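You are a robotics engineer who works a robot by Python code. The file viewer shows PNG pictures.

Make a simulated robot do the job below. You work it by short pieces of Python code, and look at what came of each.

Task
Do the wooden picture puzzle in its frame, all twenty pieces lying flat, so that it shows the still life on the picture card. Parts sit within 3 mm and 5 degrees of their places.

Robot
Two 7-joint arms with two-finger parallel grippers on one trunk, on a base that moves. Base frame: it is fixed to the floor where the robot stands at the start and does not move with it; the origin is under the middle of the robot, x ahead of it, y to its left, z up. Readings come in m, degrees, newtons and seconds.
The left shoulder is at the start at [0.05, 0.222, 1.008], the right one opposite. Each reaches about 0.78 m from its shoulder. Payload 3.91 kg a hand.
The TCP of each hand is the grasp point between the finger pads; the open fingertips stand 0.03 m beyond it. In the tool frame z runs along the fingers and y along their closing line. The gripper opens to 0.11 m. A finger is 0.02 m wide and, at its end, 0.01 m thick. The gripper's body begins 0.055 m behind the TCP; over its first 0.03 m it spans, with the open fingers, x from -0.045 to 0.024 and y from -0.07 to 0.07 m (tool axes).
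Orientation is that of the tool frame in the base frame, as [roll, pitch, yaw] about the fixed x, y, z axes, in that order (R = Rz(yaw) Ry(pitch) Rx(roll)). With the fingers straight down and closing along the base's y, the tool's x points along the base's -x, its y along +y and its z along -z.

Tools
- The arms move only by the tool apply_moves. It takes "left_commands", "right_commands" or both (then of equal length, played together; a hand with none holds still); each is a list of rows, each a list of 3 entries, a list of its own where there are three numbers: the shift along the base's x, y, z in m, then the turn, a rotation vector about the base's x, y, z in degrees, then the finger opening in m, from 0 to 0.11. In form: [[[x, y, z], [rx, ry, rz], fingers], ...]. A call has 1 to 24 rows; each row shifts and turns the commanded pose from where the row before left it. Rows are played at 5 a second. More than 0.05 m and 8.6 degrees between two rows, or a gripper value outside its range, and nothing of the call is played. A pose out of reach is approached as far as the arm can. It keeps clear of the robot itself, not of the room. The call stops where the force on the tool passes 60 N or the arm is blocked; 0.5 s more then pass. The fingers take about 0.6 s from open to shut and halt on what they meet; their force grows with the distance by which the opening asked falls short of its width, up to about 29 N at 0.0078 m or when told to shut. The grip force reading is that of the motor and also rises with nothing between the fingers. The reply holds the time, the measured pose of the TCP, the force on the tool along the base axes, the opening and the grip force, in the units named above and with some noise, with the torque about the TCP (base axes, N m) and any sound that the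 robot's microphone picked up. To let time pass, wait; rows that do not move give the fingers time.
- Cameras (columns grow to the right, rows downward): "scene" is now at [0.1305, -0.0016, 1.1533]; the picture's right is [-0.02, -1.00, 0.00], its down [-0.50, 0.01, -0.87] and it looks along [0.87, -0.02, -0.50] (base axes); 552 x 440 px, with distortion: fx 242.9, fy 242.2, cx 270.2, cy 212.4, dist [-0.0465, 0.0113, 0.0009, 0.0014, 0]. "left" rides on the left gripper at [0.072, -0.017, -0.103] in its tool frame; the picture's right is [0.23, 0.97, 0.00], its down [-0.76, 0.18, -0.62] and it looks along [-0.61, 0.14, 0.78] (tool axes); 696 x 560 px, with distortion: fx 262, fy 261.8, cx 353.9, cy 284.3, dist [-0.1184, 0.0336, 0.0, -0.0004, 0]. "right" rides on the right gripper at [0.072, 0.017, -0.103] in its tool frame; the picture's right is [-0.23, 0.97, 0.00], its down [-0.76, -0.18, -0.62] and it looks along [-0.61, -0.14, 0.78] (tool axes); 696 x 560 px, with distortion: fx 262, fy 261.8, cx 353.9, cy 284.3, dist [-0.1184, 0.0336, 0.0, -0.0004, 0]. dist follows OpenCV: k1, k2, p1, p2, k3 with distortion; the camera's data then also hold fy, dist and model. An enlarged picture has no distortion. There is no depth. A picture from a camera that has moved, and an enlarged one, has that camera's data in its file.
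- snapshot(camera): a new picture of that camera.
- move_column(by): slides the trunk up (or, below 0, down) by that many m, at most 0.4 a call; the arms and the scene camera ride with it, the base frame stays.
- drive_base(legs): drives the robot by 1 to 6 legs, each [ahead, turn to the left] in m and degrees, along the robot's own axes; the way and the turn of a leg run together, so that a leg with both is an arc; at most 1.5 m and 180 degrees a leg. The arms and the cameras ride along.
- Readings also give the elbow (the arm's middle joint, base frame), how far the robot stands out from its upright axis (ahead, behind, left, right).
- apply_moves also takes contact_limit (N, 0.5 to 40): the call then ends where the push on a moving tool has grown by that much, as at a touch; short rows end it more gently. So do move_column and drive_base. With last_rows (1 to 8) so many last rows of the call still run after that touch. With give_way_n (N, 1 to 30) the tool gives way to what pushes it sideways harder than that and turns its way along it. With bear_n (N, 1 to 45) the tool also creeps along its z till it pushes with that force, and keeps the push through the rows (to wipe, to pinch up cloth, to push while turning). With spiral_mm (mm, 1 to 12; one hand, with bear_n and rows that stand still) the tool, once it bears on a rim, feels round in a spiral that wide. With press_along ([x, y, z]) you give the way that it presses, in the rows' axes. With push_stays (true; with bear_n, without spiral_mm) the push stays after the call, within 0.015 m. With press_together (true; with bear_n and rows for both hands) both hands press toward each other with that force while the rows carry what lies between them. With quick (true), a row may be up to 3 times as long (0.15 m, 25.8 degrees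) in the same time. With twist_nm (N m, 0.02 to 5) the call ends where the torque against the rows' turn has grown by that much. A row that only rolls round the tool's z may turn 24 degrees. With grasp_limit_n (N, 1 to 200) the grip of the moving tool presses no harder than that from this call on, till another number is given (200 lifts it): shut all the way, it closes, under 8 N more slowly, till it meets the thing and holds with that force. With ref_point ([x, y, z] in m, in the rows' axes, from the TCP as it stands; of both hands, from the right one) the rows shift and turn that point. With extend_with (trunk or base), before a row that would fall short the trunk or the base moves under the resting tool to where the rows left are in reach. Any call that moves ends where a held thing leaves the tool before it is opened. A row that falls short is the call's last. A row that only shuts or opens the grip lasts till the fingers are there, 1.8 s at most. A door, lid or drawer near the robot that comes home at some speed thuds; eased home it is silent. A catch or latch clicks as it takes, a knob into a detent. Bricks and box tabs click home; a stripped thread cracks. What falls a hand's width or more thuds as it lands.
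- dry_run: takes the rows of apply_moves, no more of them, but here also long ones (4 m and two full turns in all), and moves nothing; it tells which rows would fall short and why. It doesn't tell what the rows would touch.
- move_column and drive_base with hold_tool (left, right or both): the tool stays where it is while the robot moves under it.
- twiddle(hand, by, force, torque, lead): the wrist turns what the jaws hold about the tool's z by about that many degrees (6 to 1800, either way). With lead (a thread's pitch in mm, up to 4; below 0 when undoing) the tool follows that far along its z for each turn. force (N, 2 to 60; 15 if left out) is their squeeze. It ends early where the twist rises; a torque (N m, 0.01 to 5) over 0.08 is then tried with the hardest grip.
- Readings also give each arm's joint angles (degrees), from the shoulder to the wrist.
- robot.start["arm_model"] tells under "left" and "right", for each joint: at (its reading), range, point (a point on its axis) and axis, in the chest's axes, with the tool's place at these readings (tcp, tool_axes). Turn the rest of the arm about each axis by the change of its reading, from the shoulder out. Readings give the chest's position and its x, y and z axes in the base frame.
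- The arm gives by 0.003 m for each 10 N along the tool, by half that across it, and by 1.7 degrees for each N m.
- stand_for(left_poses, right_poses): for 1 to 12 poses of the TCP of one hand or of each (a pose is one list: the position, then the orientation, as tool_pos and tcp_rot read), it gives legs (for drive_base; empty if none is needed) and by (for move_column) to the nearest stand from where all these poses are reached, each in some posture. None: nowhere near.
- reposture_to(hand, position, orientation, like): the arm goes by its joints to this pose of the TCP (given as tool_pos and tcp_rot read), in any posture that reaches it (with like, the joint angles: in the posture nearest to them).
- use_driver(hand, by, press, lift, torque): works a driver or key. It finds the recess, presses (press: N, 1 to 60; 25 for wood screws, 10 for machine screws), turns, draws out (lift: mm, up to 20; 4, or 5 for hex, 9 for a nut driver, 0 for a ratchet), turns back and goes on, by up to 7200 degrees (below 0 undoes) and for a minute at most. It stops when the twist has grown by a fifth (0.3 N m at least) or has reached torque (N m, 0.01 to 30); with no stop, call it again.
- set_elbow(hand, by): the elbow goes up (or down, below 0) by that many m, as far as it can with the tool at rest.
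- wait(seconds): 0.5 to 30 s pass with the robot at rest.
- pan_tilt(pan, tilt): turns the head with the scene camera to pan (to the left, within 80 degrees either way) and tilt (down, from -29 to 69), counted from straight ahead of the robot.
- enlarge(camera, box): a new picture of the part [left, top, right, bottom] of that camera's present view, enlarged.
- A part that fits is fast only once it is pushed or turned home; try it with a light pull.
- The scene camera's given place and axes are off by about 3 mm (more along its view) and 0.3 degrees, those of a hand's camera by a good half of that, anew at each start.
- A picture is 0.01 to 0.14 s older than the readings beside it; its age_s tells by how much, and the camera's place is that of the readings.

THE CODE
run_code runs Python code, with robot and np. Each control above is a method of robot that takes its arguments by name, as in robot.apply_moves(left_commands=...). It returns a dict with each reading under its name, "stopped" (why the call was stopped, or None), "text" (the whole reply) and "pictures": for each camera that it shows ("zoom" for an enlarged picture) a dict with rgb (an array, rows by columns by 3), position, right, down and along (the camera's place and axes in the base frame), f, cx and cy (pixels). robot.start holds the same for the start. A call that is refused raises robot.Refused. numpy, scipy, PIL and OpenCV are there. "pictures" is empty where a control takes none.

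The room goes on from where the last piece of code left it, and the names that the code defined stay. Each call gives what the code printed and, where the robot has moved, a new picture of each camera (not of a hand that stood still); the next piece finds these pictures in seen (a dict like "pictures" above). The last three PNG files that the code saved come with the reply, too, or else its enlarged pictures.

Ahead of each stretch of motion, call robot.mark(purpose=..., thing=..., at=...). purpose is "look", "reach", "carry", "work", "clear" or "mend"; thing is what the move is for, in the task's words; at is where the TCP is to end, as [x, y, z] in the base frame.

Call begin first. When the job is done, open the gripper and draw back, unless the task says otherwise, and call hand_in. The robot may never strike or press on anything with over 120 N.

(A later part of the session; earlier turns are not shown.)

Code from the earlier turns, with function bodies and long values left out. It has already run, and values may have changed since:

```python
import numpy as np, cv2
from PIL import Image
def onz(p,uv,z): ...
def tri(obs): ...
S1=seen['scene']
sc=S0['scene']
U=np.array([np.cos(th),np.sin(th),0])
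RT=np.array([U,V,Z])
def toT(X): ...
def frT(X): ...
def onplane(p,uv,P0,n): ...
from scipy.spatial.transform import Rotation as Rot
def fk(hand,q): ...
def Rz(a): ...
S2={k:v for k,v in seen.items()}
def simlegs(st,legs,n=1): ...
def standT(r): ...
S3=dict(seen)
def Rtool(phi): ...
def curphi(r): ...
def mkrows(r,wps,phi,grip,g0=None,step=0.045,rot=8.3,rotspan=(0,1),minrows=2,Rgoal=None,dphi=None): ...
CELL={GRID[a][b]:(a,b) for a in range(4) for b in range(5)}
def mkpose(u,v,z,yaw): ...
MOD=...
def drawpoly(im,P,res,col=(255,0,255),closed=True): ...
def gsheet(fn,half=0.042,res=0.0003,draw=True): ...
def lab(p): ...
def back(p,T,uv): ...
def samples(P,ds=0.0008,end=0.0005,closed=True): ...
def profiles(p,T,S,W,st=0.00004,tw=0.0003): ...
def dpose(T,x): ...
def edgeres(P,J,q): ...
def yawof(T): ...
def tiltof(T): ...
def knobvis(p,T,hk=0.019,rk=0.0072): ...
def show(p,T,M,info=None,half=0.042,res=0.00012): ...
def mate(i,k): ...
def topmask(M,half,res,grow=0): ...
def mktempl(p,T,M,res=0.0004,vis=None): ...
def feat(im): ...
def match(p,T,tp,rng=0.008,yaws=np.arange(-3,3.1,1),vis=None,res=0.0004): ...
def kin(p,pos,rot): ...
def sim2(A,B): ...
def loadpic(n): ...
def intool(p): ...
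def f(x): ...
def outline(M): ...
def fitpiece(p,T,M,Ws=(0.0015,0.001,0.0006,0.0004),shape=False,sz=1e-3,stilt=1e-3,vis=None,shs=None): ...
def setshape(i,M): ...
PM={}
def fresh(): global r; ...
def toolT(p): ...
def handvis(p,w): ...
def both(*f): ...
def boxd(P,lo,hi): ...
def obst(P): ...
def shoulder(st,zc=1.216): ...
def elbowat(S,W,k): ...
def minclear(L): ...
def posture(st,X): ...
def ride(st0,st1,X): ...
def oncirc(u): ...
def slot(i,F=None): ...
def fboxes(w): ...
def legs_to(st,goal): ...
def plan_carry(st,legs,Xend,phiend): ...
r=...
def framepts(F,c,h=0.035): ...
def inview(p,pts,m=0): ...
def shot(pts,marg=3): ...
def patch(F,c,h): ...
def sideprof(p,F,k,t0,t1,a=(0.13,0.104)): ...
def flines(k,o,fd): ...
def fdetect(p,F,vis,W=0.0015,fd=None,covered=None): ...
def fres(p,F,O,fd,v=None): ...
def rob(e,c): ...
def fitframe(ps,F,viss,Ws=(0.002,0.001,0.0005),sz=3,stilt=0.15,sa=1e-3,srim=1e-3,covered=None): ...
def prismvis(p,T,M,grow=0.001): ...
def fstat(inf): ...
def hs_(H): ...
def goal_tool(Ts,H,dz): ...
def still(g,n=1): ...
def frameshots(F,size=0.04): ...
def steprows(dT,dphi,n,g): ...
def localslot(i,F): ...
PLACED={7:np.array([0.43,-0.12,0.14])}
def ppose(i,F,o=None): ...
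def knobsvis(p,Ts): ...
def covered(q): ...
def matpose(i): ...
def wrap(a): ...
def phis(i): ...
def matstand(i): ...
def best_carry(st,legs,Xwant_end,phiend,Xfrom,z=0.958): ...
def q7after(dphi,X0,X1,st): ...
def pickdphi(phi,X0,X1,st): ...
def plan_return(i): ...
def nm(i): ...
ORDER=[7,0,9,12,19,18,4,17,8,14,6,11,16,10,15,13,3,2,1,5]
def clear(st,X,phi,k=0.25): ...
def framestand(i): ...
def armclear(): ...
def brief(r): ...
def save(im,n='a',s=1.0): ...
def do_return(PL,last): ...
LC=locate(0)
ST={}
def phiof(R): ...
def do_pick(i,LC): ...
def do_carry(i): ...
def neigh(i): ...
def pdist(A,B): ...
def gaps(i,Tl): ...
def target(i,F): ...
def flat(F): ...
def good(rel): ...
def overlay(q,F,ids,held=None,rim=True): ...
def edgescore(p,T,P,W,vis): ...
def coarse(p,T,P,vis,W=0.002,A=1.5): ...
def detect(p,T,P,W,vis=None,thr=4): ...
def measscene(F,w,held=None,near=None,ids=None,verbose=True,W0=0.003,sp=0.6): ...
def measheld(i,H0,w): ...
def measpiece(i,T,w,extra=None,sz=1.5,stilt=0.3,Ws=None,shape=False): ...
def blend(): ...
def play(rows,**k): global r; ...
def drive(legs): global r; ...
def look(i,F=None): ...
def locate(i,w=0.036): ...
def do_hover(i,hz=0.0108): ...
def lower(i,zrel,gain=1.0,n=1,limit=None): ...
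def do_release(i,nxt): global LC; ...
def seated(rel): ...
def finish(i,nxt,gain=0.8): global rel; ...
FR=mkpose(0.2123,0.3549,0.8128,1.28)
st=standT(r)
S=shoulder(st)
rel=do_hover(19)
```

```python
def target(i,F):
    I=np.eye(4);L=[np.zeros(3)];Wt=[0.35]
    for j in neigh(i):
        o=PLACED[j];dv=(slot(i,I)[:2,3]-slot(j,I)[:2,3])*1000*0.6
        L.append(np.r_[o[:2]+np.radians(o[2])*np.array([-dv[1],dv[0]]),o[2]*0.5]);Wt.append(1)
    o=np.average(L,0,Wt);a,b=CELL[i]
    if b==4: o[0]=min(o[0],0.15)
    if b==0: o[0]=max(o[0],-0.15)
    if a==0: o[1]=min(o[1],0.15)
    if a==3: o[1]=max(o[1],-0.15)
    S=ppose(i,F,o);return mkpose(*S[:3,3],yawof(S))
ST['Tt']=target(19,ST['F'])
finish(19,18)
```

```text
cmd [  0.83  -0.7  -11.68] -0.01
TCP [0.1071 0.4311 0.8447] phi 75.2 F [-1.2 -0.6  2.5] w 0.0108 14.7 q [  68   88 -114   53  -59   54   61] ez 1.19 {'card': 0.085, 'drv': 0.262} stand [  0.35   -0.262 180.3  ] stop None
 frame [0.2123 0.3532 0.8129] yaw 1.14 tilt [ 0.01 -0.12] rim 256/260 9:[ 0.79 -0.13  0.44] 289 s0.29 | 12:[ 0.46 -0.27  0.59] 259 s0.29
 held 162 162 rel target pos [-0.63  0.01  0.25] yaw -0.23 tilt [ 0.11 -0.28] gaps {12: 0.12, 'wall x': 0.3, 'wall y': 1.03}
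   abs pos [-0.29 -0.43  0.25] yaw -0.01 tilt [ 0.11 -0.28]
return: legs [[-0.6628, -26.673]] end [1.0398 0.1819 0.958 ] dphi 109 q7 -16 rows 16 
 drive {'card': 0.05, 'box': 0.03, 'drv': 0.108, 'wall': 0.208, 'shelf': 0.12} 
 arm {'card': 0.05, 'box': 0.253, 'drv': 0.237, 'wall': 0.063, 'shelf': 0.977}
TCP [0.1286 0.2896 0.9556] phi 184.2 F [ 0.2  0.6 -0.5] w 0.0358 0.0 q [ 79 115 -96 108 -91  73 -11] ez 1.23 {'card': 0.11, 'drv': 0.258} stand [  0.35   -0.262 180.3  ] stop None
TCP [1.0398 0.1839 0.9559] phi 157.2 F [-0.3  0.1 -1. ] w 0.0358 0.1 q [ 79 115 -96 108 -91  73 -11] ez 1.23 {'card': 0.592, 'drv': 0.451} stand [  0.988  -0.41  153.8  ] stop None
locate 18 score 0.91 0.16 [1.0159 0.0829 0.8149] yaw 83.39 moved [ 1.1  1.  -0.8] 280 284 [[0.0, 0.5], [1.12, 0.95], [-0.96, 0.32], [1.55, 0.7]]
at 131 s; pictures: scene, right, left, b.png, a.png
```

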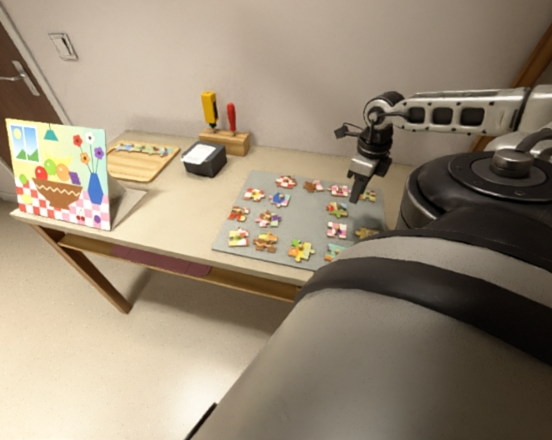

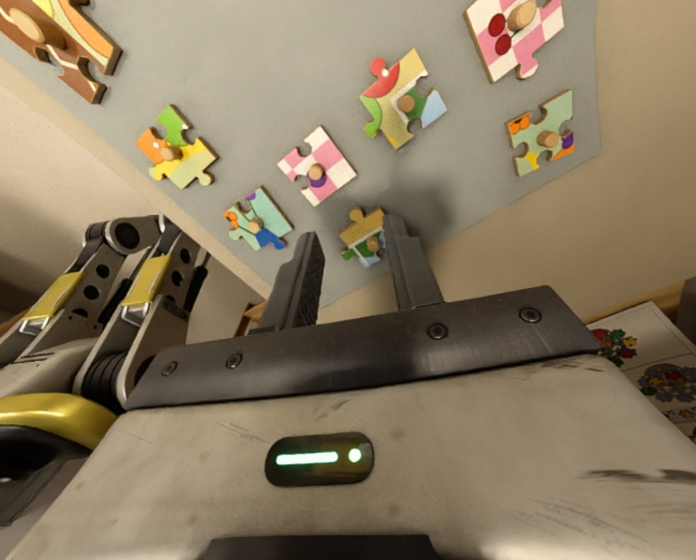

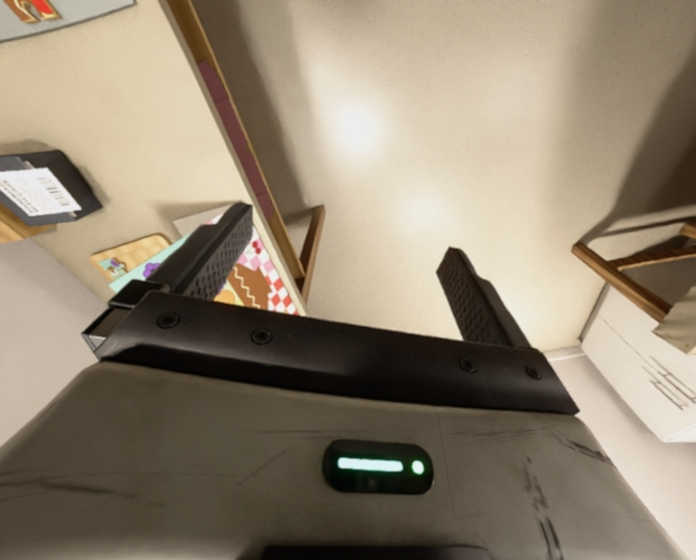

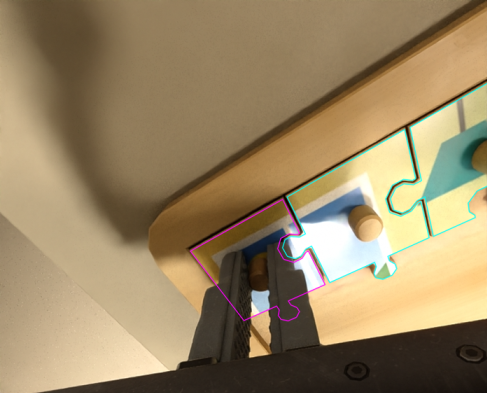

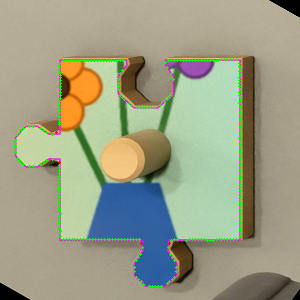

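```python
def do_pick(i,LC):
    p,T,M,inf,s=LC;assert s>0.6 and inf['inl']>90
    PM[i]=T;setshape(i,M) if not MOD[i].get('fine') else None
    st=standT(r);X0=toT(r['right_tool_pos']);tgt=np.r_[T[:2,3],0.8150+0.0335];phi=curphi(r)
    rows,X,Rs=mkrows(r,[tgt+[0,0,0.095],tgt],phi,0.030,g0=0.036,step=0.035)
    mc=minclear([clear(st,x,phi) for x in X]);assert min(mc.values())>0.02,mc
    assert posture(st,tgt)[0]<0.565,posture(st,tgt)
    robot.mark(purpose='reach',thing=nm(i),at=list(frT(tgt)))
    play(rows+still(0.030,1));assert not r['stopped'],r['stopped']
    p,T,M,inf=measpiece(i,T,0.030,sz=2,stilt=0.2);H=np.linalg.inv(toolT(p))@T
    print(' before closing',hs_(H),inf['inl'],inf['n'],'q',np.round(r['right_joint angles']).astype(int));ST['pre']=H;ST['prepic']=p
    assert inf['inl']>50 and abs(H[0,3])<0.004 and abs(H[1,3])<0.005 and 0.030<H[2,3]<0.0365
    play([[[0,0,0],[0,0,0],0.0]],grasp_limit_n=14)
    assert 0.009<r['right_gripper_width']<0.013,r['right_gripper_width']
    H[1,3]=0;p,T,inf,H=measheld(i,H,r['right_gripper_width']);print(' held',hs_(H),inf['inl'],inf['n'],r['right_gripper_width']);ST['H']=H
    assert inf['inl']>40
_ms=measscene
def measscene(*a,**k):
    F,offs,ps=_ms(*a,**k);ST['offs']=offs;return F,offs,ps
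def sound(i,rel):
    return ST['hinf']['inl']>90 and all(j in ST['offs'] for j in neigh(i)) and np.hypot(rel[0,3],rel[1,3])<0.0022 and abs(yawof(rel))<1.2 and 0.0086<rel[2,3]<0.014 and np.abs(tiltof(rel)).max()<1.5 and np.linalg.norm(ST['F'][:3,3]-FR[:3,3])<0.003
def cycle(i):
    global rel
    k=ORDER.index(i);nxt=ORDER[k+1] if k<19 else None
    do_pick(i,LC);do_carry(i);rel=do_hover(i)
    if sound(i,rel): finish(i,nxt)
    else: print('CHECK')
cycle(18)
```

```text
before closing pos [-1.19  1.19 33.74] yaw 73.68 tilt [-0.38 -0.25] 161 161 q [  72  106 -117  120 -111   50   17]
 held pos [-1.55 -0.08 33.32] yaw 73.87 tilt [-0.29  0.41] 192 192 0.0111
carry: legs [[0.4211, 16.2856]] end [0.3412 0.3447 0.958 ] dphi -98 q7 92 rows 15 0.03 0.117
TCP [0.9269 0.2618 0.9554] phi 59.1 F [-0.1  0.2  0.2] w 0.0111 11.7 q [ 82  88 -96  81 -88  76  87] ez 1.21 {'card': 0.49, 'drv': 0.319} stand [  0.988  -0.41  153.8  ] stop None
TCP [0.3365 0.3436 0.956 ] phi 75.8 F [ 0.1  0.3 -0.8] w 0.0111 11.5 q [ 82  88 -96  81 -88  76  88] ez 1.22 {'card': 0.138, 'drv': 0.165} stand [  0.591  -0.282 170.4  ] stop None
 held pos [-1.55 -0.08 33.4 ] yaw 73.86 tilt [-0.44  0.54] 181 187
TCP [0.3171 0.3859 0.8579] phi 75.2 F [ 0.  -0.1  0.6] w 0.0111 12.3 q [ 68  73 -99  55 -77  62  74] ez 1.18 {'card': 0.105, 'drv': 0.119} stand [  0.591  -0.282 170.4  ] stop None
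 frame [0.2125 0.3551 0.8126] yaw 1.31 tilt [ 0.09 -0.14] rim 707/715 7:[ 0.32 -0.14  0.24] 183 s0.30 | 0:[ 0.49 -0.22 -0.4 ] 253 s0.22
 held 184 187 rel target pos [ 0.72  1.05 12.04] yaw -0.09 tilt [ 0.27 -0.39] gaps {7: -0.42, 'wall x': -0.25}
   abs pos [ 0.86  0.95 12.04] yaw -0.00 tilt [ 0.27 -0.39]
cmd [ -0.55  -0.85 -13.04] 0.07
TCP [0.3159 0.3851 0.8467] phi 75.2 F [0.3 0.1 4.2] w 0.0111 11.4 q [ 66  72 -99  53 -76  61  73] ez 1.17 {'card': 0.096, 'drv': 0.119} stand [  0.591  -0.282 170.4  ] stop None
 frame [0.2119 0.3552 0.8135] yaw 1.28 tilt [ 0.08 -0.12] rim 716/724 7:[ 0.31 -0.14  0.25] 235 s0.30 | 0:[ 0.49 -0.22 -0.38] 257 s0.24
 held 185 188 rel target pos [ 0.11  0.16 -0.06] yaw -0.06 tilt [ 0.06 -0.24] gaps {7: 0.51, 'wall x': 0.33}
   abs pos [ 0.26  0.06 -0.06] yaw 0.03 tilt [ 0.06 -0.24]
return: legs [[-0.3768, -14.8765]] end [1.0035 0.2832 0.958 ] dphi 188 q7 -117 rows 28 
 drive {'card': 0.128, 'box': 0.03, 'drv': 0.048, 'wall': 0.149, 'shelf': 0.201} 
 arm {'card': 0.09, 'box': 0.022, 'drv': 0.028, 'wall': 0.1, 'shelf': 0.684}
TCP [0.4707 0.3833 0.9557] phi 263.1 F [ 0.1  0.  -0.2] w 0.0359 0.1 q [  75  108  -94   86  -84   72 -115] ez 1.24 {'card': 0.195, 'drv': 0.102} stand [  0.591  -0.282 170.4  ] stop None
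TCP [0.999  0.2828 0.9563] phi 248.7 F [-0.1  0.2  0.1] w 0.0359 0.1 q [  75  108  -94   86  -84   72 -115] ez 1.23 {'card': 0.564, 'drv': 0.364} stand [  0.947  -0.393 156.   ] stop None
locate 4 score 0.90 0.32 [1.1038 0.3435 0.8152] yaw 174.66 moved [0.3 0.2 0. ] 51 51 [[1.12, 0.19], [1.81, 0.23], [-1.04, 0.99], [-2.51, 0.5]]
at 156 s; pictures: scene, right, left, b.png, a.png
```

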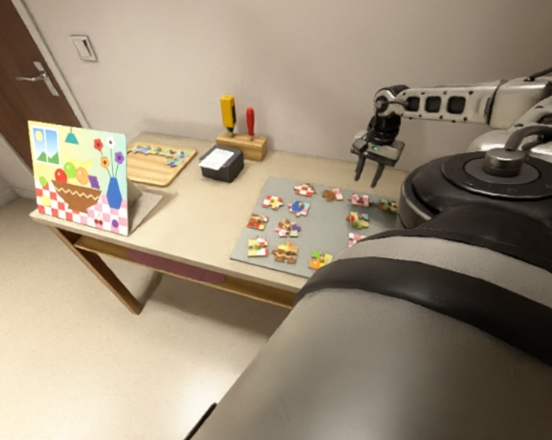

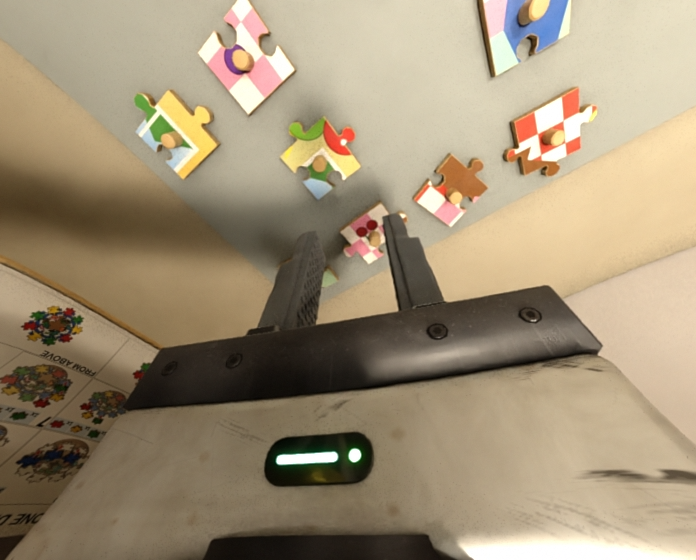

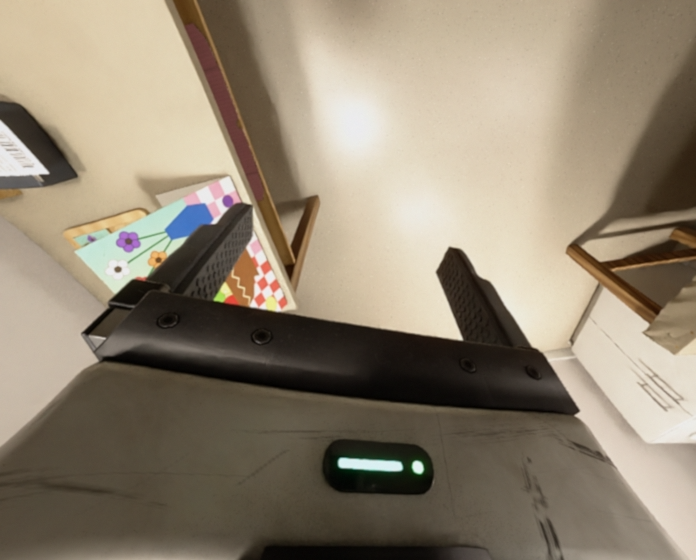

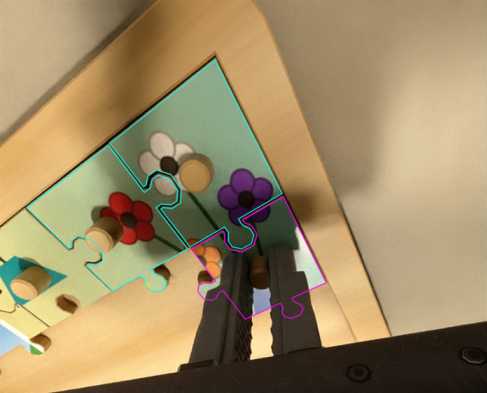

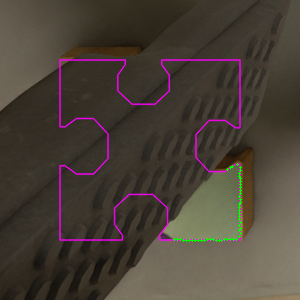

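```python
def best_carry(st,legs,Xwant_end,phiend,Xfrom,z=0.960):
    best=[];path=np.r_[[st],simlegs(st,legs,6)];e=path[-1]
    for du in np.arange(-0.175,0.176,0.025):
        for dv in np.arange(-0.16,0.261,0.02):
            Xe=np.array([Xwant_end[0]+du,Xwant_end[1]+dv,z]);X0=ride(e,st,Xe);d,b=posture(st,X0)
            if not(0.33<d<0.53 and b>-80): continue
            best.append((1.15*np.linalg.norm(Xe-Xwant_end)+np.linalg.norm(X0-Xfrom),Xe))
    for cost,Xe in sorted(best,key=lambda a:a[0]):
        X0,ph,mc,Xs=plan_carry(st,legs,Xe,phiend)
        if min(mc['card'],mc['drv'],mc['wall'])>0.048 and mc['box']>0.025:
            dphi=pickdphi(ph,Xfrom,X0,st);rows,X,Rs=mkrows(r,[Xfrom+[0,0,0.10],X0],ph,0.0,rotspan=(0.16,1),dphi=dphi)
            m=minclear([clear(st,x,phiof(R)) for x,R in zip(X[1:],Rs[1:])])
            if m['drv']>0.045 and m['box']>0.025 and m['card']>0.028: return Xe,X0,ph,mc
_pick=do_pick
def do_pick(i,LC):
    p,T,M,inf,s=LC
    if inf['inl']<150:
        assert np.linalg.norm(T[:2,3]-matpose(i)[:2,3])<0.003
        MOD[i]['fine']=True;_pick(i,(p,T,M,dict(inf,inl=99),s))
    else: _pick(i,LC)
cycle(4)
```

```text
before closing pos [-1.65  0.75 33.6 ] yaw 74.10 tilt [0.31 0.27] 166 176 q [  71   92 -128   48  -44   53 -154]
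 held pos [-1.34 -0.13 33.17] yaw 74.17 tilt [0.4  0.79] 173 173 0.0107
carry: legs [[0.4173, 15.1257]] end [0.2892 0.3433 0.96  ] dphi -188 q7 81 rows 28 0.032 0.171
TCP [0.8588 0.273  0.9607] phi 60.4 F [-0.3  0.  -1.3] w 0.0107 12.6 q [ 64  89 -76  83 -89  78  89] ez 1.21 {'card': 0.428, 'drv': 0.266} stand [  0.948  -0.394 156.   ] stop None
TCP [0.2719 0.3399 0.9607] phi 76.6 F [-0.   0.2  0.5] w 0.0107 13.3 q [ 64  89 -76  83 -89  78  89] ez 1.21 {'card': 0.13, 'drv': 0.189} stand [  0.544  -0.274 172.2  ] stop None
 held pos [-1.33 -0.09 33.31] yaw 74.19 tilt [0.36 0.83] 176 183
TCP [0.2655 0.3825 0.8579] phi 75.8 F [ 0.3 -0.8  0.2] w 0.0107 12.8 q [ 54  76 -80  59 -84  65  77] ez 1.17 {'card': 0.092, 'drv': 0.146} stand [  0.544  -0.274 172.2  ] stop None
 frame [0.2133 0.3544 0.8128] yaw 1.42 tilt [ 0.01 -0.07] rim 835/841 7:[ 0.34 -0.13  0.26] 236 s0.29 | 0:[ 0.43 -0.26 -0.45] 215 s0.29 | 9:[ 0.71 -0.13  0.44] 289 s0.29 | 18:[0.23 0.07 0.04] 239 s0.26
 held 177 179 rel target pos [ 0.2  -0.44 11.78] yaw 0.26 tilt [0.86 0.33] gaps {18: 0.28, 0: 0.4}
   abs pos [ 0.38 -0.53 11.78] yaw 0.17 tilt [0.86 0.32]
cmd [ -0.17   0.35 -12.78] -0.21
TCP [0.2648 0.3817 0.8464] phi 75.2 F [-0.1 -0.2  3.3] w 0.0106 12.1 q [ 53  75 -80  57 -84  64  77] ez 1.16 {'card': 0.08, 'drv': 0.147} stand [  0.544  -0.274 172.2  ] stop None
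 frame [0.213  0.3537 0.8135] yaw 1.33 tilt [ 0.16 -0.06] rim 751/757 7:[ 0.35 -0.13  0.25] 231 s0.29 | 0:[ 0.64 -0.5  -0.  ] 235 s0.29 | 9:[ 0.74 -0.18  0.33] 285 s0.28 | 18:[ 0.57 -0.55 -0.03] 273 s0.24
 held 178 181 rel target pos [-0.55 -0.07 -0.17] yaw -0.27 tilt [ 0.17 -0.14] gaps {18: 0.27, 0: 0.18}
   abs pos [-0.04 -0.51 -0.17] yaw -0.28 tilt [ 0.17 -0.14]
return: legs [[-0.4463, -17.5334]] end [0.947  0.2139 0.96  ] dphi -48 q7 142 rows 7 
 drive {'card': 0.055, 'box': 0.032, 'drv': 0.104, 'wall': 0.204, 'shelf': 0.195} 
 arm {'card': 0.055, 'box': 0.089, 'drv': 0.109, 'wall': 0.113, 'shelf': 0.771}
TCP [0.3377 0.3078 0.9577] phi 27.2 F [-0.1  0.6  0. ] w 0.0356 0.0 q [ 60 102 -79 100 -87  71 143] ez 1.24 {'card': 0.126, 'drv': 0.191} stand [  0.544  -0.274 172.2  ] stop None
TCP [0.9464 0.2142 0.9561] phi 9.5 F [-1.   0.   0.6] w 0.0356 0.1 q [ 59 102 -78 100 -87  71 143] ez 1.24 {'card': 0.502, 'drv': 0.363} stand [  0.966  -0.399 154.1  ] stop None
locate 17 score 0.87 0.23 [0.923  0.0751 0.8144] yaw -93.79 moved [ 1.   1.2 -1.1] 297 303 [[1.06, 0.99], [1.88, 0.2], [0.5, -0.03], [-1.35, 0.97]]
at 177 s; pictures: scene, right, left, b.png, a.png
```

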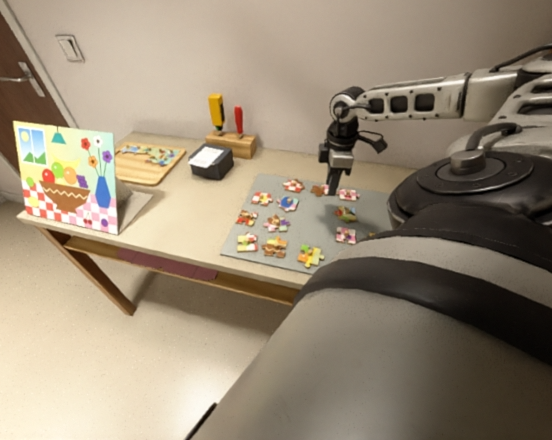

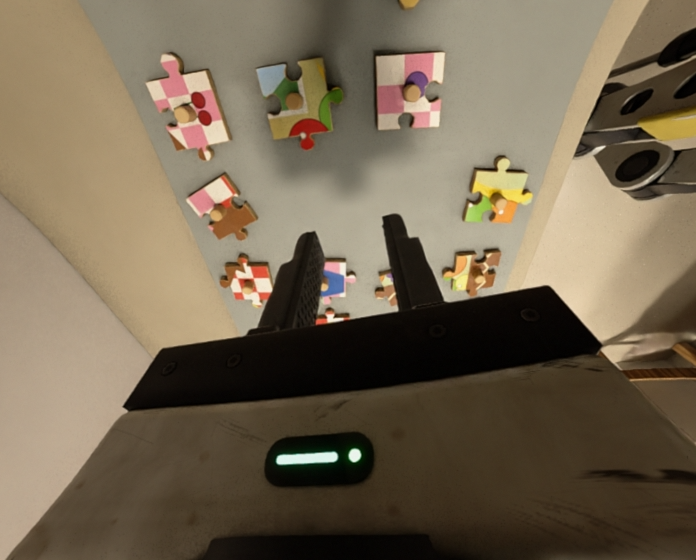

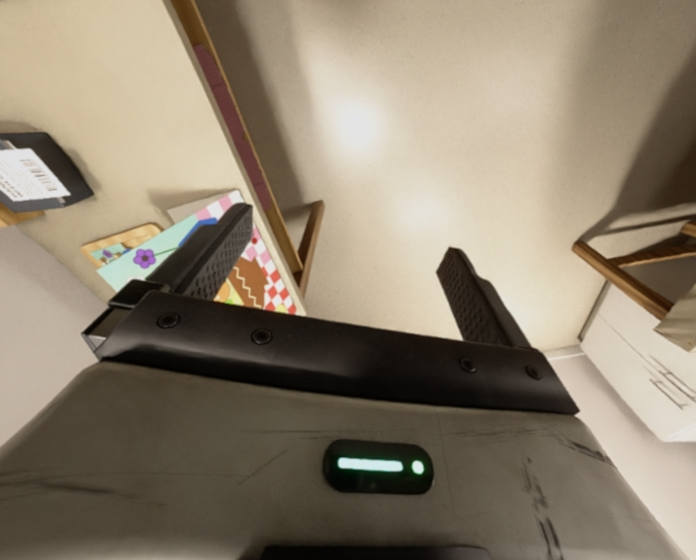

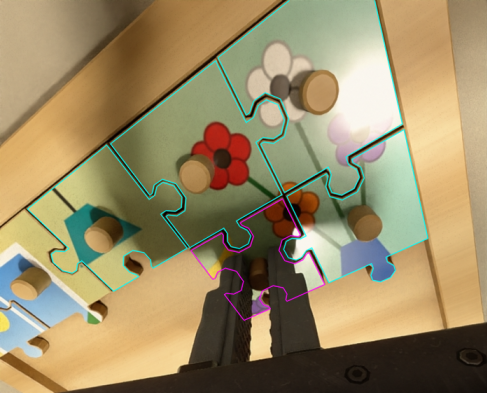

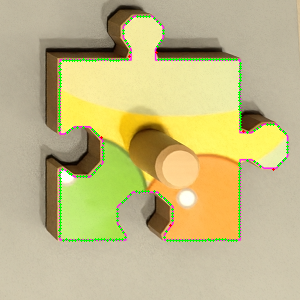

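```python
def know():
    st=standT(r);S=shoulder(st,r['chest position'][2]);W=toT(r['right_tool_pos'])+[0,0,.19];E=toT(r['right_elbow'])
    ks=np.linspace(-0.9,0.9,37);return ks[np.argmin([np.linalg.norm(elbowat(S,W,k)-E) for k in ks])]
def q7ik(Xs,phis_):
    st=standT(r);q=np.array(r['right_joint angles'],float);c=np.r_[st[:2],r['chest position'][2]];Rb=Rz(st[2]);out=[]
    for X,ph in zip(Xs,phis_):
        p=Rb.T@(np.array(X)-c);R=Rb.T@RT@Rtool(ph)
        for it in range(8):
            P,Rr,pts,ax=fk('right',q);J=np.array([np.r_[np.cross(a,P-b),a] for a,b in zip(ax,pts)]).T
            q=q+np.degrees(np.linalg.pinv(J,1e-4)@np.r_[p-P,Rot.from_matrix(R@Rr.T).as_rotvec()])
        out.append(q.copy())
    return np.array(out)
def _pick(i,LC):
    p,T,M,inf,s=LC;assert s>0.6 and inf['inl']>90
    PM[i]=T;setshape(i,M) if not MOD[i].get('fine') else None
    st=standT(r);X0=toT(r['right_tool_pos']);tgt=np.r_[T[:2,3],0.8150+0.0335];phi=curphi(r)
    rows,X,Rs=mkrows(r,[tgt+[0,0,0.095],tgt],phi,0.030,g0=0.036,step=0.035)
    Q=q7ik(X,[phi]*len(X));ex=max(0,Q[:,6].max()-155)+min(0,Q[:,6].min()+155);print(' predicted q',np.round(Q[-1]),'extra turn %.0f'%ex)
    if ex: phi+=ex;rows,X,Rs=mkrows(r,[tgt+[0,0,0.095],tgt],phi,0.030,g0=0.036,step=0.035)
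    mc=minclear([clear(st,x,phi) for x in X]);assert min(mc.values())>0.02,mc
    assert posture(st,tgt)[0]<0.565,posture(st,tgt)
    robot.mark(purpose='reach',thing=nm(i),at=list(frT(tgt)))
    play(rows+still(0.030,1));assert not r['stopped'],r['stopped']
    p,T,M,inf=measpiece(i,T,0.030,sz=2,stilt=0.2);H=np.linalg.inv(toolT(p))@T
    print(' before closing',hs_(H),inf['inl'],inf['n'],'q',np.round(r['right_joint angles']).astype(int));ST['pre']=H;ST['prepic']=p
    assert inf['inl']>50 and abs(H[0,3])<0.004 and abs(H[1,3])<0.005 and 0.030<H[2,3]<0.0365
    play([[[0,0,0],[0,0,0],0.0]],grasp_limit_n=14)
    assert 0.009<r['right_gripper_width']<0.013,r['right_gripper_width']
    H[1,3]=0;p,T,inf,H=measheld(i,H,r['right_gripper_width']);print(' held',hs_(H),inf['inl'],inf['n'],r['right_gripper_width']);ST['H']=H
    assert inf['inl']>40
def do_hover(i,hz=0.0105):
    p,T,inf,H=measheld(i,ST['H'],r['right_gripper_width']);assert inf['inl']>40;ST['H']=H
    Xg,phig=goal_tool(target(i,FR),H,hz);st=standT(r);k=know()
    rows,X,Rs=mkrows(r,[Xg+[0,0,0.09],Xg],phig,0.0,step=0.03)
    mc=minclear([clear(st,x,phig,min(k,0.25)) for x in list(X)+[Xg-[0,0,0.012]]]);print(' held',hs_(H),inf['inl'],'k %.2f'%k,'card',mc['card'])
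    assert min(mc.values())>0.02 and posture(st,Xg)[0]<0.562,(mc,posture(st,Xg))
    low=X[:,2]<Xg[2]+0.012;assert np.linalg.norm(X[low][:,:2]-Xg[:2],axis=1).max()<0.003
    play(rows+still(0.0,2));brief(r);assert not r['stopped']
    return look(i)
cycle(17)
```

```text
predicted q [  50.   94.  -92.  121. -112.   53.  179.] extra turn 24
 before closing pos [ 0.12 -1.13 33.68] yaw 127.12 tilt [0.07 0.34] 161 165 q [  47   94  -89  121 -112   53  155]
 held pos [ 0.12  0.02 32.98] yaw 127.38 tilt [ 0.31 -0.31] 192 193 0.0107
carry: legs [[0.477, 19.6604]] end [0.2368 0.3408 0.96  ] dphi 76 q7 40 rows 11 0.032 0.191
TCP [0.9134 0.2686 0.9614] phi 109.3 F [-0.1  0.3 -0.3] w 0.0107 13.7 q [ 60  91 -73  82 -87  77  36] ez 1.21 {'card': 0.479, 'drv': 0.306} stand [  0.966  -0.4   154.1  ] stop None
TCP [0.2378 0.3435 0.9612] phi 128.8 F [0.8 0.3 0.1] w 0.0107 13.6 q [ 60  91 -73  82 -87  77  36] ez 1.22 {'card': 0.123, 'drv': 0.199} stand [  0.508  -0.272 174.   ] stop None
 held pos [ 0.22  0.01 32.91] yaw 127.47 tilt [ 0.14 -0.29] 184 k 0.20 card 0.056
TCP [0.2103 0.3796 0.856 ] phi 128.8 F [0.3 0.8 0. ] w 0.0107 13.3 q [ 52  75 -76  56 -85  66  24] ez 1.16 {'card': 0.063, 'drv': 0.176} stand [  0.508  -0.272 174.   ] stop None
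 frame [0.2115 0.3551 0.8139] yaw 1.39 tilt [ 0.11 -0.08] rim 667/694 0:[ 0.71 -0.45 -0.02] 252 s0.32 | 9:[ 0.82 -0.19  0.33] 227 s0.35 | 12:[ 0.46 -0.23  0.54] 252 s0.29 | 18:[ 0.54 -0.55 -0.05] 149 s0.31 | 4:[ 0.08 -0.43 -0.25] 162 s0.26
 held 190 196 rel target pos [-1.22 -1.29  9.09] yaw -0.07 tilt [-0.29  0.18] gaps {4: -0.74, 9: -1.45}
   abs pos [-0.77 -1.5   9.09] yaw -0.06 tilt [-0.29  0.18]
cmd [  0.95   1.06 -10.09] 0.06
TCP [0.2126 0.3819 0.8456] phi 128.8 F [-0.3  0.2  1. ] w 0.0107 14.2 q [ 51  74 -76  55 -84  65  23] ez 1.16 {'card': 0.062, 'drv': 0.174} stand [  0.508  -0.272 174.   ] stop None
 frame [0.2125 0.3556 0.8128] yaw 1.42 tilt [ 0.06 -0.03] rim 637/661 0:[ 0.71 -0.45 -0.03] 236 s0.33 | 9:[0.86 0.03 0.  ] 187 s0.32 | 12:[ 0.48 -0.24  0.55] 247 s0.29 | 18:[ 0.56 -0.57 -0.07] 110 s0.29 | 4:[ 0.62 -0.17 -0.38] 148 s0.27
 held 189 197 rel target pos [-0.12  0.48  0.25] yaw -0.07 tilt [-0.12 -0.41] gaps {4: 0.28, 9: 0.25}
   abs pos [0.52 0.51 0.25] yaw -0.16 tilt [-0.12 -0.41]
return: legs [[-0.4165, -16.6157]] end [1.013  0.2535 0.96  ] dphi -96 q7 115 rows 14 
 drive {'card': 0.111, 'box': 0.032, 'drv': 0.049, 'wall': 0.152, 'shelf': 0.198} 
 arm {'card': 0.06, 'box': 0.032, 'drv': 0.049, 'wall': 0.107, 'shelf': 0.726}
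TCP [0.4283 0.3572 0.961 ] phi 33.0 F [ 0.   0.2 -0.3] w 0.0359 0.0 q [ 50 121 -87  99 -72  56 113] ez 1.31 {'card': 0.169, 'drv': 0.127} stand [  0.508  -0.272 174.   ] stop None
TCP [1.0076 0.2516 0.9613] phi 15.9 F [-0.6  0.8  0.4] w 0.0359 0.0 q [ 50 121 -87  99 -72  56 114] ez 1.31 {'card': 0.567, 'drv': 0.388} stand [  0.903  -0.378 156.8  ] stop None
locate 8 score 0.76 0.28 [1.0133 0.2543 0.8155] yaw -87.13 moved [0.3 0.8 0.3] 269 291 [[-0.51, 0.06], [-2.23, -0.05], [-0.0, 0.93], [2.13, 0.29]]
at 197 s; pictures: scene, right, left, b.png, a.png
```

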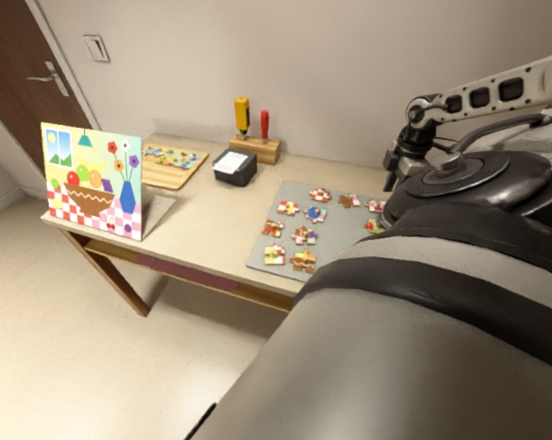

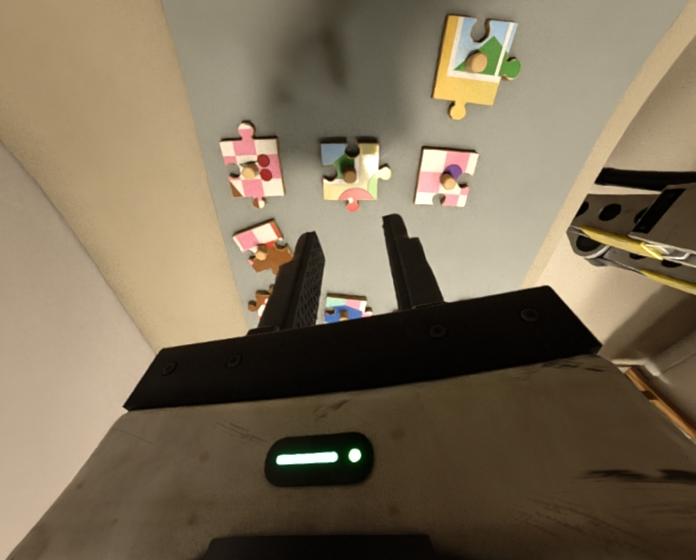

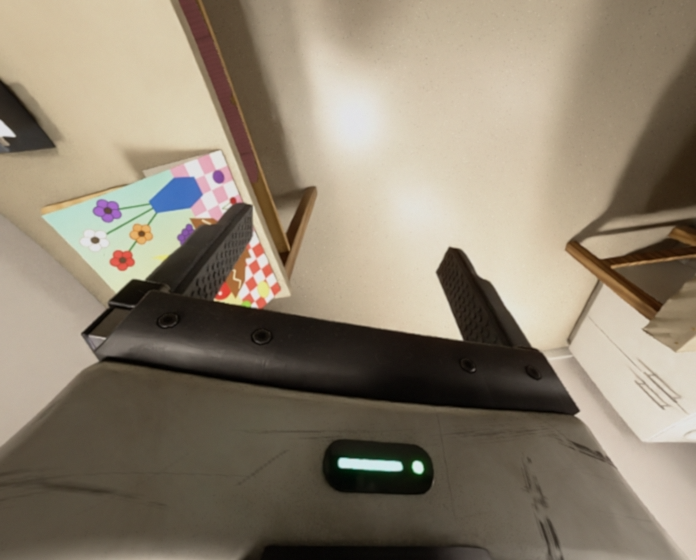

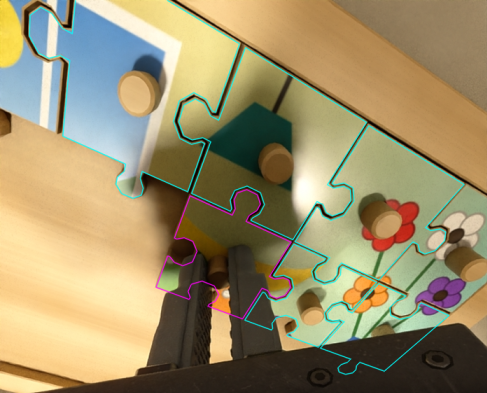

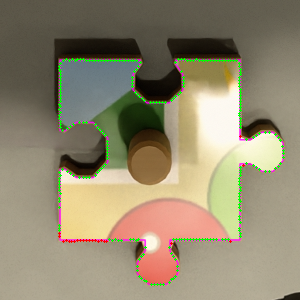

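```python
def qclear(Q):
    st=standT(r);c=np.r_[st[:2],r['chest position'][2]];Rb=Rz(st[2]);t=np.linspace(0,1,20)[:,None];out=[]
    for q in Q:
        pts=fk('right',q)[2]@Rb.T+c;S,E,W=pts[1],pts[3],pts[5]
        P=np.r_[S+(E-S)*t,E+(W-E)*t];rad=np.r_[[0.06]*20,np.linspace(0.06,0.045,20)]
        out.append({n:float((d-rad).min()) for n,d in obst(P).items()})
    return minclear(out)
def do_hover(i,hz=0.0108):
    p,T,inf,H=measheld(i,ST['H'],r['right_gripper_width']);assert inf['inl']>40;ST['H']=H
    Xg,phig=goal_tool(target(i,FR),H,hz);st=standT(r)
    rows,X,Rs=mkrows(r,[Xg+[0,0,0.09],Xg],phig,0.0,step=0.03);XX=list(X)+[Xg-[0,0,0.012]]
    mc=minclear([clear(st,x,phig,0.5) for x in XX]);Q=q7ik(XX,[phig]*len(XX));qc=qclear(Q)
    print(' held',hs_(H),inf['inl'],'hand-card',mc['card'],'arm-card',qc['card'])
    assert min(mc.values())>0.02 and qc['card']>0.035 and posture(st,Xg)[0]<0.562,(mc,qc,posture(st,Xg))
    low=X[:,2]<Xg[2]+0.012;assert np.linalg.norm(X[low][:,:2]-Xg[:2],axis=1).max()<0.003
    play(rows+still(0.0,2));brief(r);assert not r['stopped']
    return look(i)
cycle(8)
```

```text
predicted q [  51.  107. -104.   87.  -70.   40.  110.] extra turn 0
 before closing pos [-0.83  0.01 33.34] yaw 103.02 tilt [0.03 0.06] 204 205 q [  47  107 -102   88  -70   38  111]
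 held pos [ 0.05 -0.05 33.24] yaw 103.02 tilt [0.01 0.3 ] 188 189 0.0113
carry: legs [[0.4499, 17.6626]] end [0.2098 0.3397 0.96  ] dphi 71 q7 59 rows 11 0.032 0.203
TCP [0.8401 0.2786 0.96  ] phi 86.6 F [-0.1  0.1 -0.3] w 0.0112 13.0 q [ 54  96 -71  89 -86  74  63] ez 1.23 {'card': 0.411, 'drv': 0.25} stand [  0.903  -0.378 156.8  ] stop None
TCP [0.2068 0.3338 0.9605] phi 104.7 F [-0.1  0.3  0.3] w 0.0112 13.5 q [ 54  96 -71  89 -86  73  63] ez 1.23 {'card': 0.119, 'drv': 0.218} stand [  0.472  -0.265 174.9  ] stop None
 held pos [ 0.01 -0.05 33.26] yaw 103.06 tilt [0.   0.37] 180 hand-card 0.076 arm-card 0.056
TCP [0.1594 0.3806 0.8573] phi 104.7 F [0.5 0.5 0.4] w 0.0112 13.5 q [ 49  75 -71  57 -86  66  50] ez 1.16 {'card': 0.058, 'drv': 0.201} stand [  0.472  -0.265 174.9  ] stop None
 frame [0.2123 0.3546 0.8137] yaw 1.31 tilt [ 0.02 -0.02] rim 458/475 9:[ 0.86  0.02 -0.06] 264 s0.31 | 12:[ 0.47 -0.26  0.55] 219 s0.22 | 19:[-0.35 -0.46  0.  ] 247 s0.19 | 4:[ 0.63 -0.17 -0.39] 268 s0.24 | 17:[ 0.58  0.37 -0.23] 190 s0.30
 held 181 182 rel target pos [-0.93  1.12 10.35] yaw 0.24 tilt [0.52 0.  ] gaps {17: -0.69, 12: -1.04}
   abs pos [-0.36  1.22 10.35] yaw 0.31 tilt [0.52 0.01]
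cmd [  0.76  -0.88 -11.35] -0.19
TCP [0.1609 0.3786 0.8462] phi 104.1 F [-1.4  0.8  2.3] w 0.0112 13.3 q [ 48  74 -72  56 -86  65  50] ez 1.16 {'card': 0.057, 'drv': 0.2} stand [  0.472  -0.265 174.9  ] stop None
 frame [0.2126 0.354  0.8129] yaw 1.23 tilt [0.21 0.01] rim 483/490 9:[ 0.87  0.03 -0.06] 277 s0.30 | 12:[ 0.44 -0.22  0.39] 278 s0.27 | 19:[-0.35 -0.44 -0.01] 253 s0.19 | 4:[ 0.62 -0.17 -0.41] 264 s0.24 | 17:[0.55 0.02 0.29] 257 s0.27
 held 176 181 rel target pos [ 0.13 -0.11 -0.06] yaw -0.42 tilt [ 0.3  -0.05] gaps {17: 0.39, 12: 0.51}
   abs pos [ 0.64 -0.26 -0.07] yaw -0.28 tilt [ 0.3  -0.05]
return: legs [[-0.5298, -20.721]] end [1.1031 0.1628 0.96  ] dphi -71 q7 123 rows 11 
 drive {'card': 0.06, 'box': 0.032, 'drv': 0.101, 'wall': 0.201, 'shelf': 0.09} 
 arm {'card': 0.056, 'box': 0.046, 'drv': 0.105, 'wall': 0.106, 'shelf': 0.745}
TCP [0.3883 0.309  0.9574] phi 33.3 F [ 0.4 -0.1  0.6] w 0.036 0.0 q [ 46 127 -88 112 -75  49 121] ez 1.33 {'card': 0.13, 'drv': 0.173} stand [  0.472  -0.265 174.9  ] stop None
TCP [1.1156 0.1566 0.9569] phi 11.8 F [-0.  -0.3  0.5] w 0.036 0.1 q [ 46 127 -88 112 -75  49 121] ez 1.33 {'card': 0.667, 'drv': 0.527} stand [  0.982  -0.411 153.5  ] stop None
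locate 14 score 0.65 0.31 [1.1042 0.1638 0.8148] yaw -91.08 moved [ 1.1  1.  -0.4] 289 293 [[0.06, 0.92], [0.25, 0.3], [0.0, 0.5], [-2.18, 1.06]]
at 215 s; pictures: scene, right, left, b.png, a.png
```

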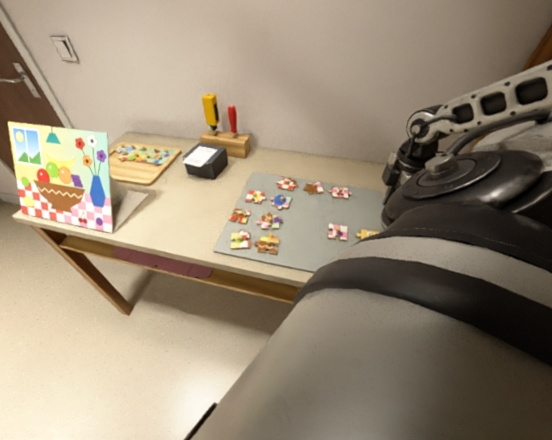

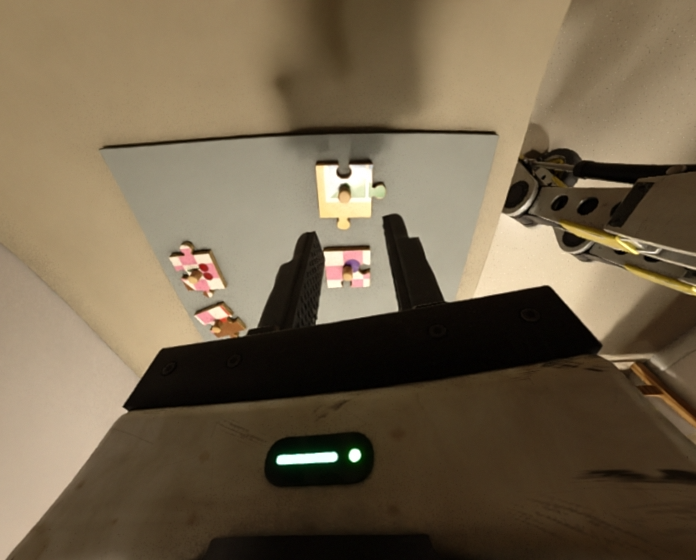

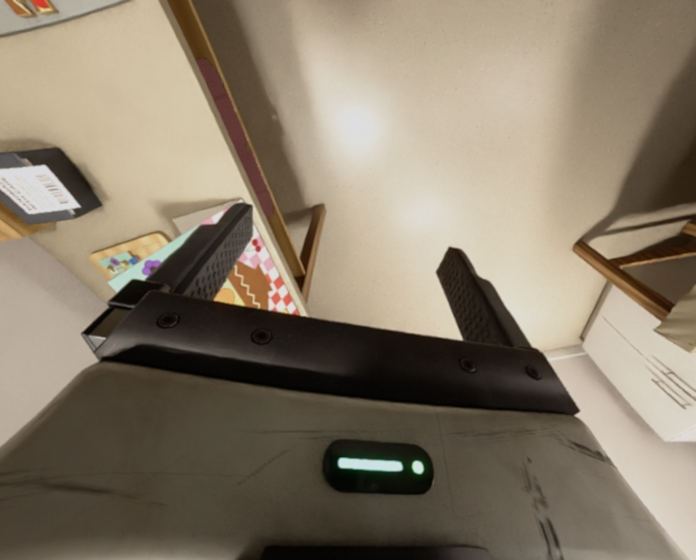

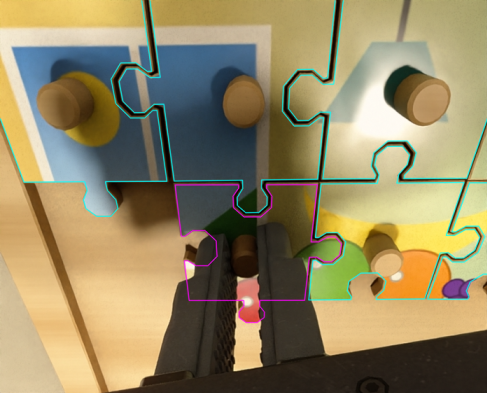

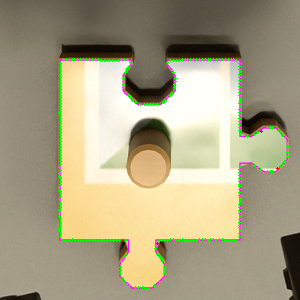

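```python
cycle(14)
```

```text
predicted q [  44.  110. -100.  101.  -82.   34.  128.] extra turn 0
 before closing pos [-0.08  0.12 33.85] yaw 102.83 tilt [-0.05 -0.1 ] 193 193 q [ 41 110 -98 102 -81  34 127]
 held pos [-0.11 -0.01 33.64] yaw 102.67 tilt [-0.03 -0.21] 190 190 0.0108
carry: legs [[0.5759, 23.0528]] end [0.2077 0.3387 0.96  ] dphi 69 q7 62 rows 10 0.032 0.098
TCP [1.0138 0.2281 0.9601] phi 81.2 F [ 0.1 -0.4  0.3] w 0.0108 11.9 q [ 48 107 -74  96 -80  65  60] ez 1.27 {'card': 0.57, 'drv': 0.406} stand [  0.982  -0.411 153.5  ] stop None
TCP [0.2074 0.3432 0.9601] phi 103.5 F [ 0.4  0.9 -0.1] w 0.0108 12.1 q [ 48 107 -74  96 -80  65  61] ez 1.27 {'card': 0.134, 'drv': 0.231} stand [  0.423  -0.261 175.8  ] stop None
 held pos [-0.1  -0.01 33.63] yaw 102.70 tilt [-0.05 -0.07] 193 hand-card 0.078 arm-card 0.057
TCP [0.1088 0.379  0.8583] phi 103.9 F [-0.  -0.3 -0.3] w 0.0108 12.2 q [ 45  77 -68  60 -87  66  52] ez 1.17 {'card': 0.067, 'drv': 0.222} stand [  0.423  -0.261 175.8  ] stop None
 frame [0.2119 0.3529 0.8132] yaw 1.15 tilt [ 0.11 -0.09] rim 303/304 12:[ 0.45 -0.21  0.39] 245 s0.33 | 19:[-0.35 -0.46 -0.01] 168 s0.29 | 17:[0.52 0.07 0.34] 300 s0.24 | 8:[ 0.67 -0.19 -0.25] 174 s0.21
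 held 192 193 rel target pos [ 1.25  2.24 11.18] yaw 0.10 tilt [ 0.01 -0.2 ] gaps {8: -1.44, 19: -2.4, 'wall x': 1.95}
   abs pos [ 1.39  2.03 11.18] yaw 0.04 tilt [ 0.01 -0.2 ]
CHECK
at 227 s; pictures: scene, right, left, a.png
```

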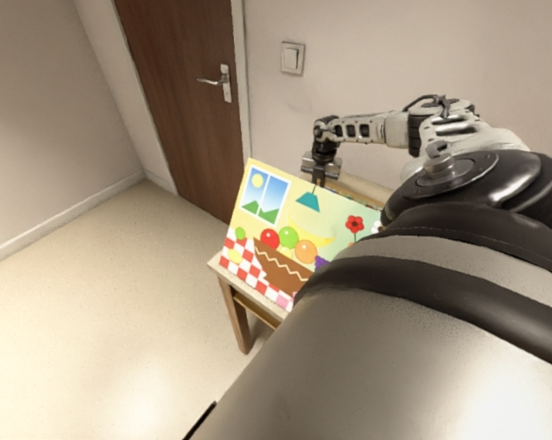

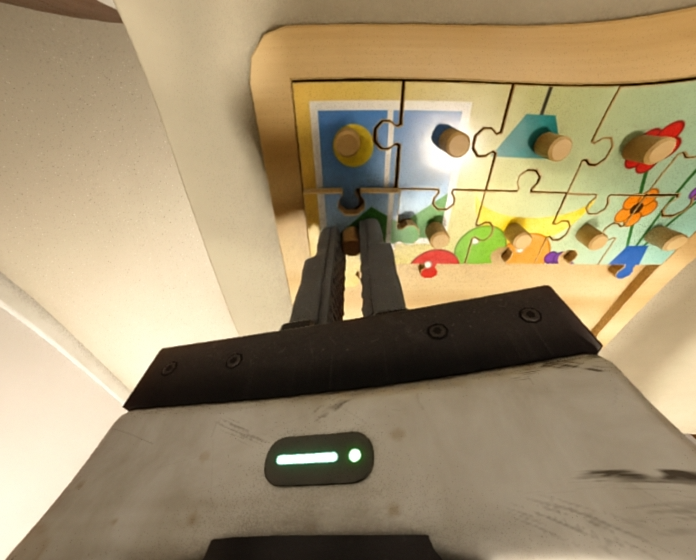

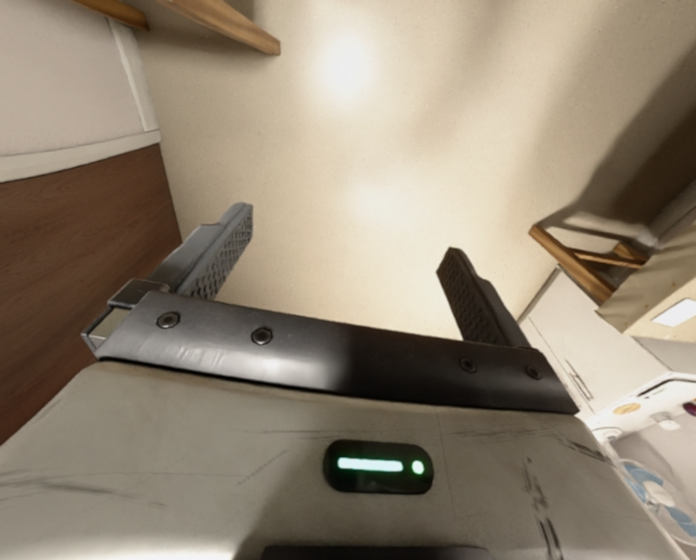

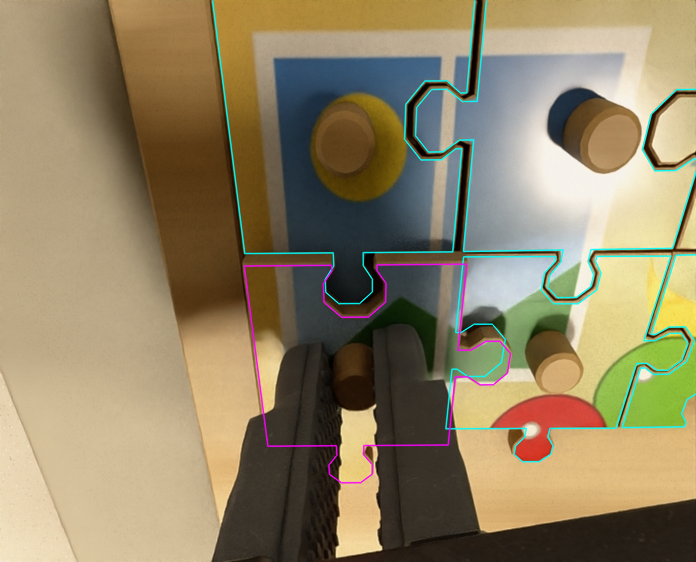

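```python
rel=lower(14,0.0095,gain=0.9)
if sound(14,rel) or (0.008<rel[2,3]<0.0095 and np.hypot(*rel[:2,3])<0.001): finish(14,6,gain=0.6)
```

```text
cmd [-1.09 -2.04 -1.68] -0.09
TCP [0.1075 0.378  0.8556] phi 103.9 F [ 0.2  0.8 -0.5] w 0.0108 12.7 q [ 45  77 -68  61 -87  66  53] ez 1.16 {'card': 0.063, 'drv': 0.22} stand [  0.423  -0.261 175.8  ] stop None
 frame [0.2119 0.3544 0.8123] yaw 1.13 tilt [ 0.13 -0.11] rim 270/272 12:[ 0.47 -0.2   0.39] 254 s0.27 | 19:[-0.33 -0.47  0.02] 226 s0.25 | 17:[0.54 0.05 0.34] 300 s0.17 | 8:[ 0.7  -0.2  -0.24] 196 s0.16
 held 193 193 rel target pos [-0.12 -0.26  9.39] yaw 0.09 tilt [ 0.03 -0.2 ] gaps {8: 0.11, 19: 0.38, 'wall x': 0.6}
   abs pos [ 0.04 -0.48  9.39] yaw 0.04 tilt [ 0.03 -0.2 ]
cmd [  0.07   0.15 -10.39] -0.06
TCP [0.1066 0.3767 0.8459] phi 103.9 F [-0.5 -0.4  3.3] w 0.0108 12.3 q [ 44  76 -68  59 -87  65  52] ez 1.16 {'card': 0.06, 'drv': 0.222} stand [  0.423  -0.261 175.8  ] stop None
 frame [0.2115 0.3533 0.8119] yaw 1.16 tilt [ 0.16 -0.07] rim 301/302 12:[ 0.46 -0.21  0.34] 251 s0.30 | 19:[-0.32 -0.44 -0.  ] 218 s0.25 | 17:[0.53 0.04 0.33] 301 s0.19 | 8:[ 0.34 -0.53  0.3 ] 249 s0.19
 held 185 190 rel target pos [-0.48 -0.06  0.14] yaw -0.04 tilt [ 0.05 -0.1 ] gaps {8: 0.12, 19: 0.28, 'wall x': 0.11}
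   abs pos [-0.48 -0.55  0.14] yaw 0.02 tilt [ 0.05 -0.1 ]
return: legs [[-0.3845, -13.3057]] end [0.833 0.254 0.96 ] dphi -6 q7 61 rows 9 
 drive {'card': 0.098, 'box': 0.032, 'drv': 0.073, 'wall': 0.167, 'shelf': 0.331} 
 arm {'card': 0.057, 'box': 0.101, 'drv': 0.138, 'wall': 0.108, 'shelf': 0.809}
TCP [0.3219 0.3179 0.958 ] phi 97.8 F [-0.5 -0.  -0.4] w 0.0357 0.1 q [ 46 126 -87 111 -75  50  59] ez 1.33 {'card': 0.138, 'drv': 0.197} stand [  0.423  -0.261 175.8  ] stop None
TCP [0.8253 0.2568 0.9583] phi 84.6 F [-0.9 -0.8  0. ] w 0.0357 0.1 q [ 46 126 -87 111 -75  50  59] ez 1.33 {'card': 0.392, 'drv': 0.257} stand [  0.79   -0.324 162.7  ] stop None
locate 6 score 0.88 0.29 [0.8339 0.2544 0.8155] yaw -5.49 moved [0.9 0.4 0.5] 247 252 [[0.0, 0.5], [-1.48, 0.67], [1.31, 0.76], [2.26, -0.03]]
at 234 s; pictures: scene, right, left, b.png, a.png
```

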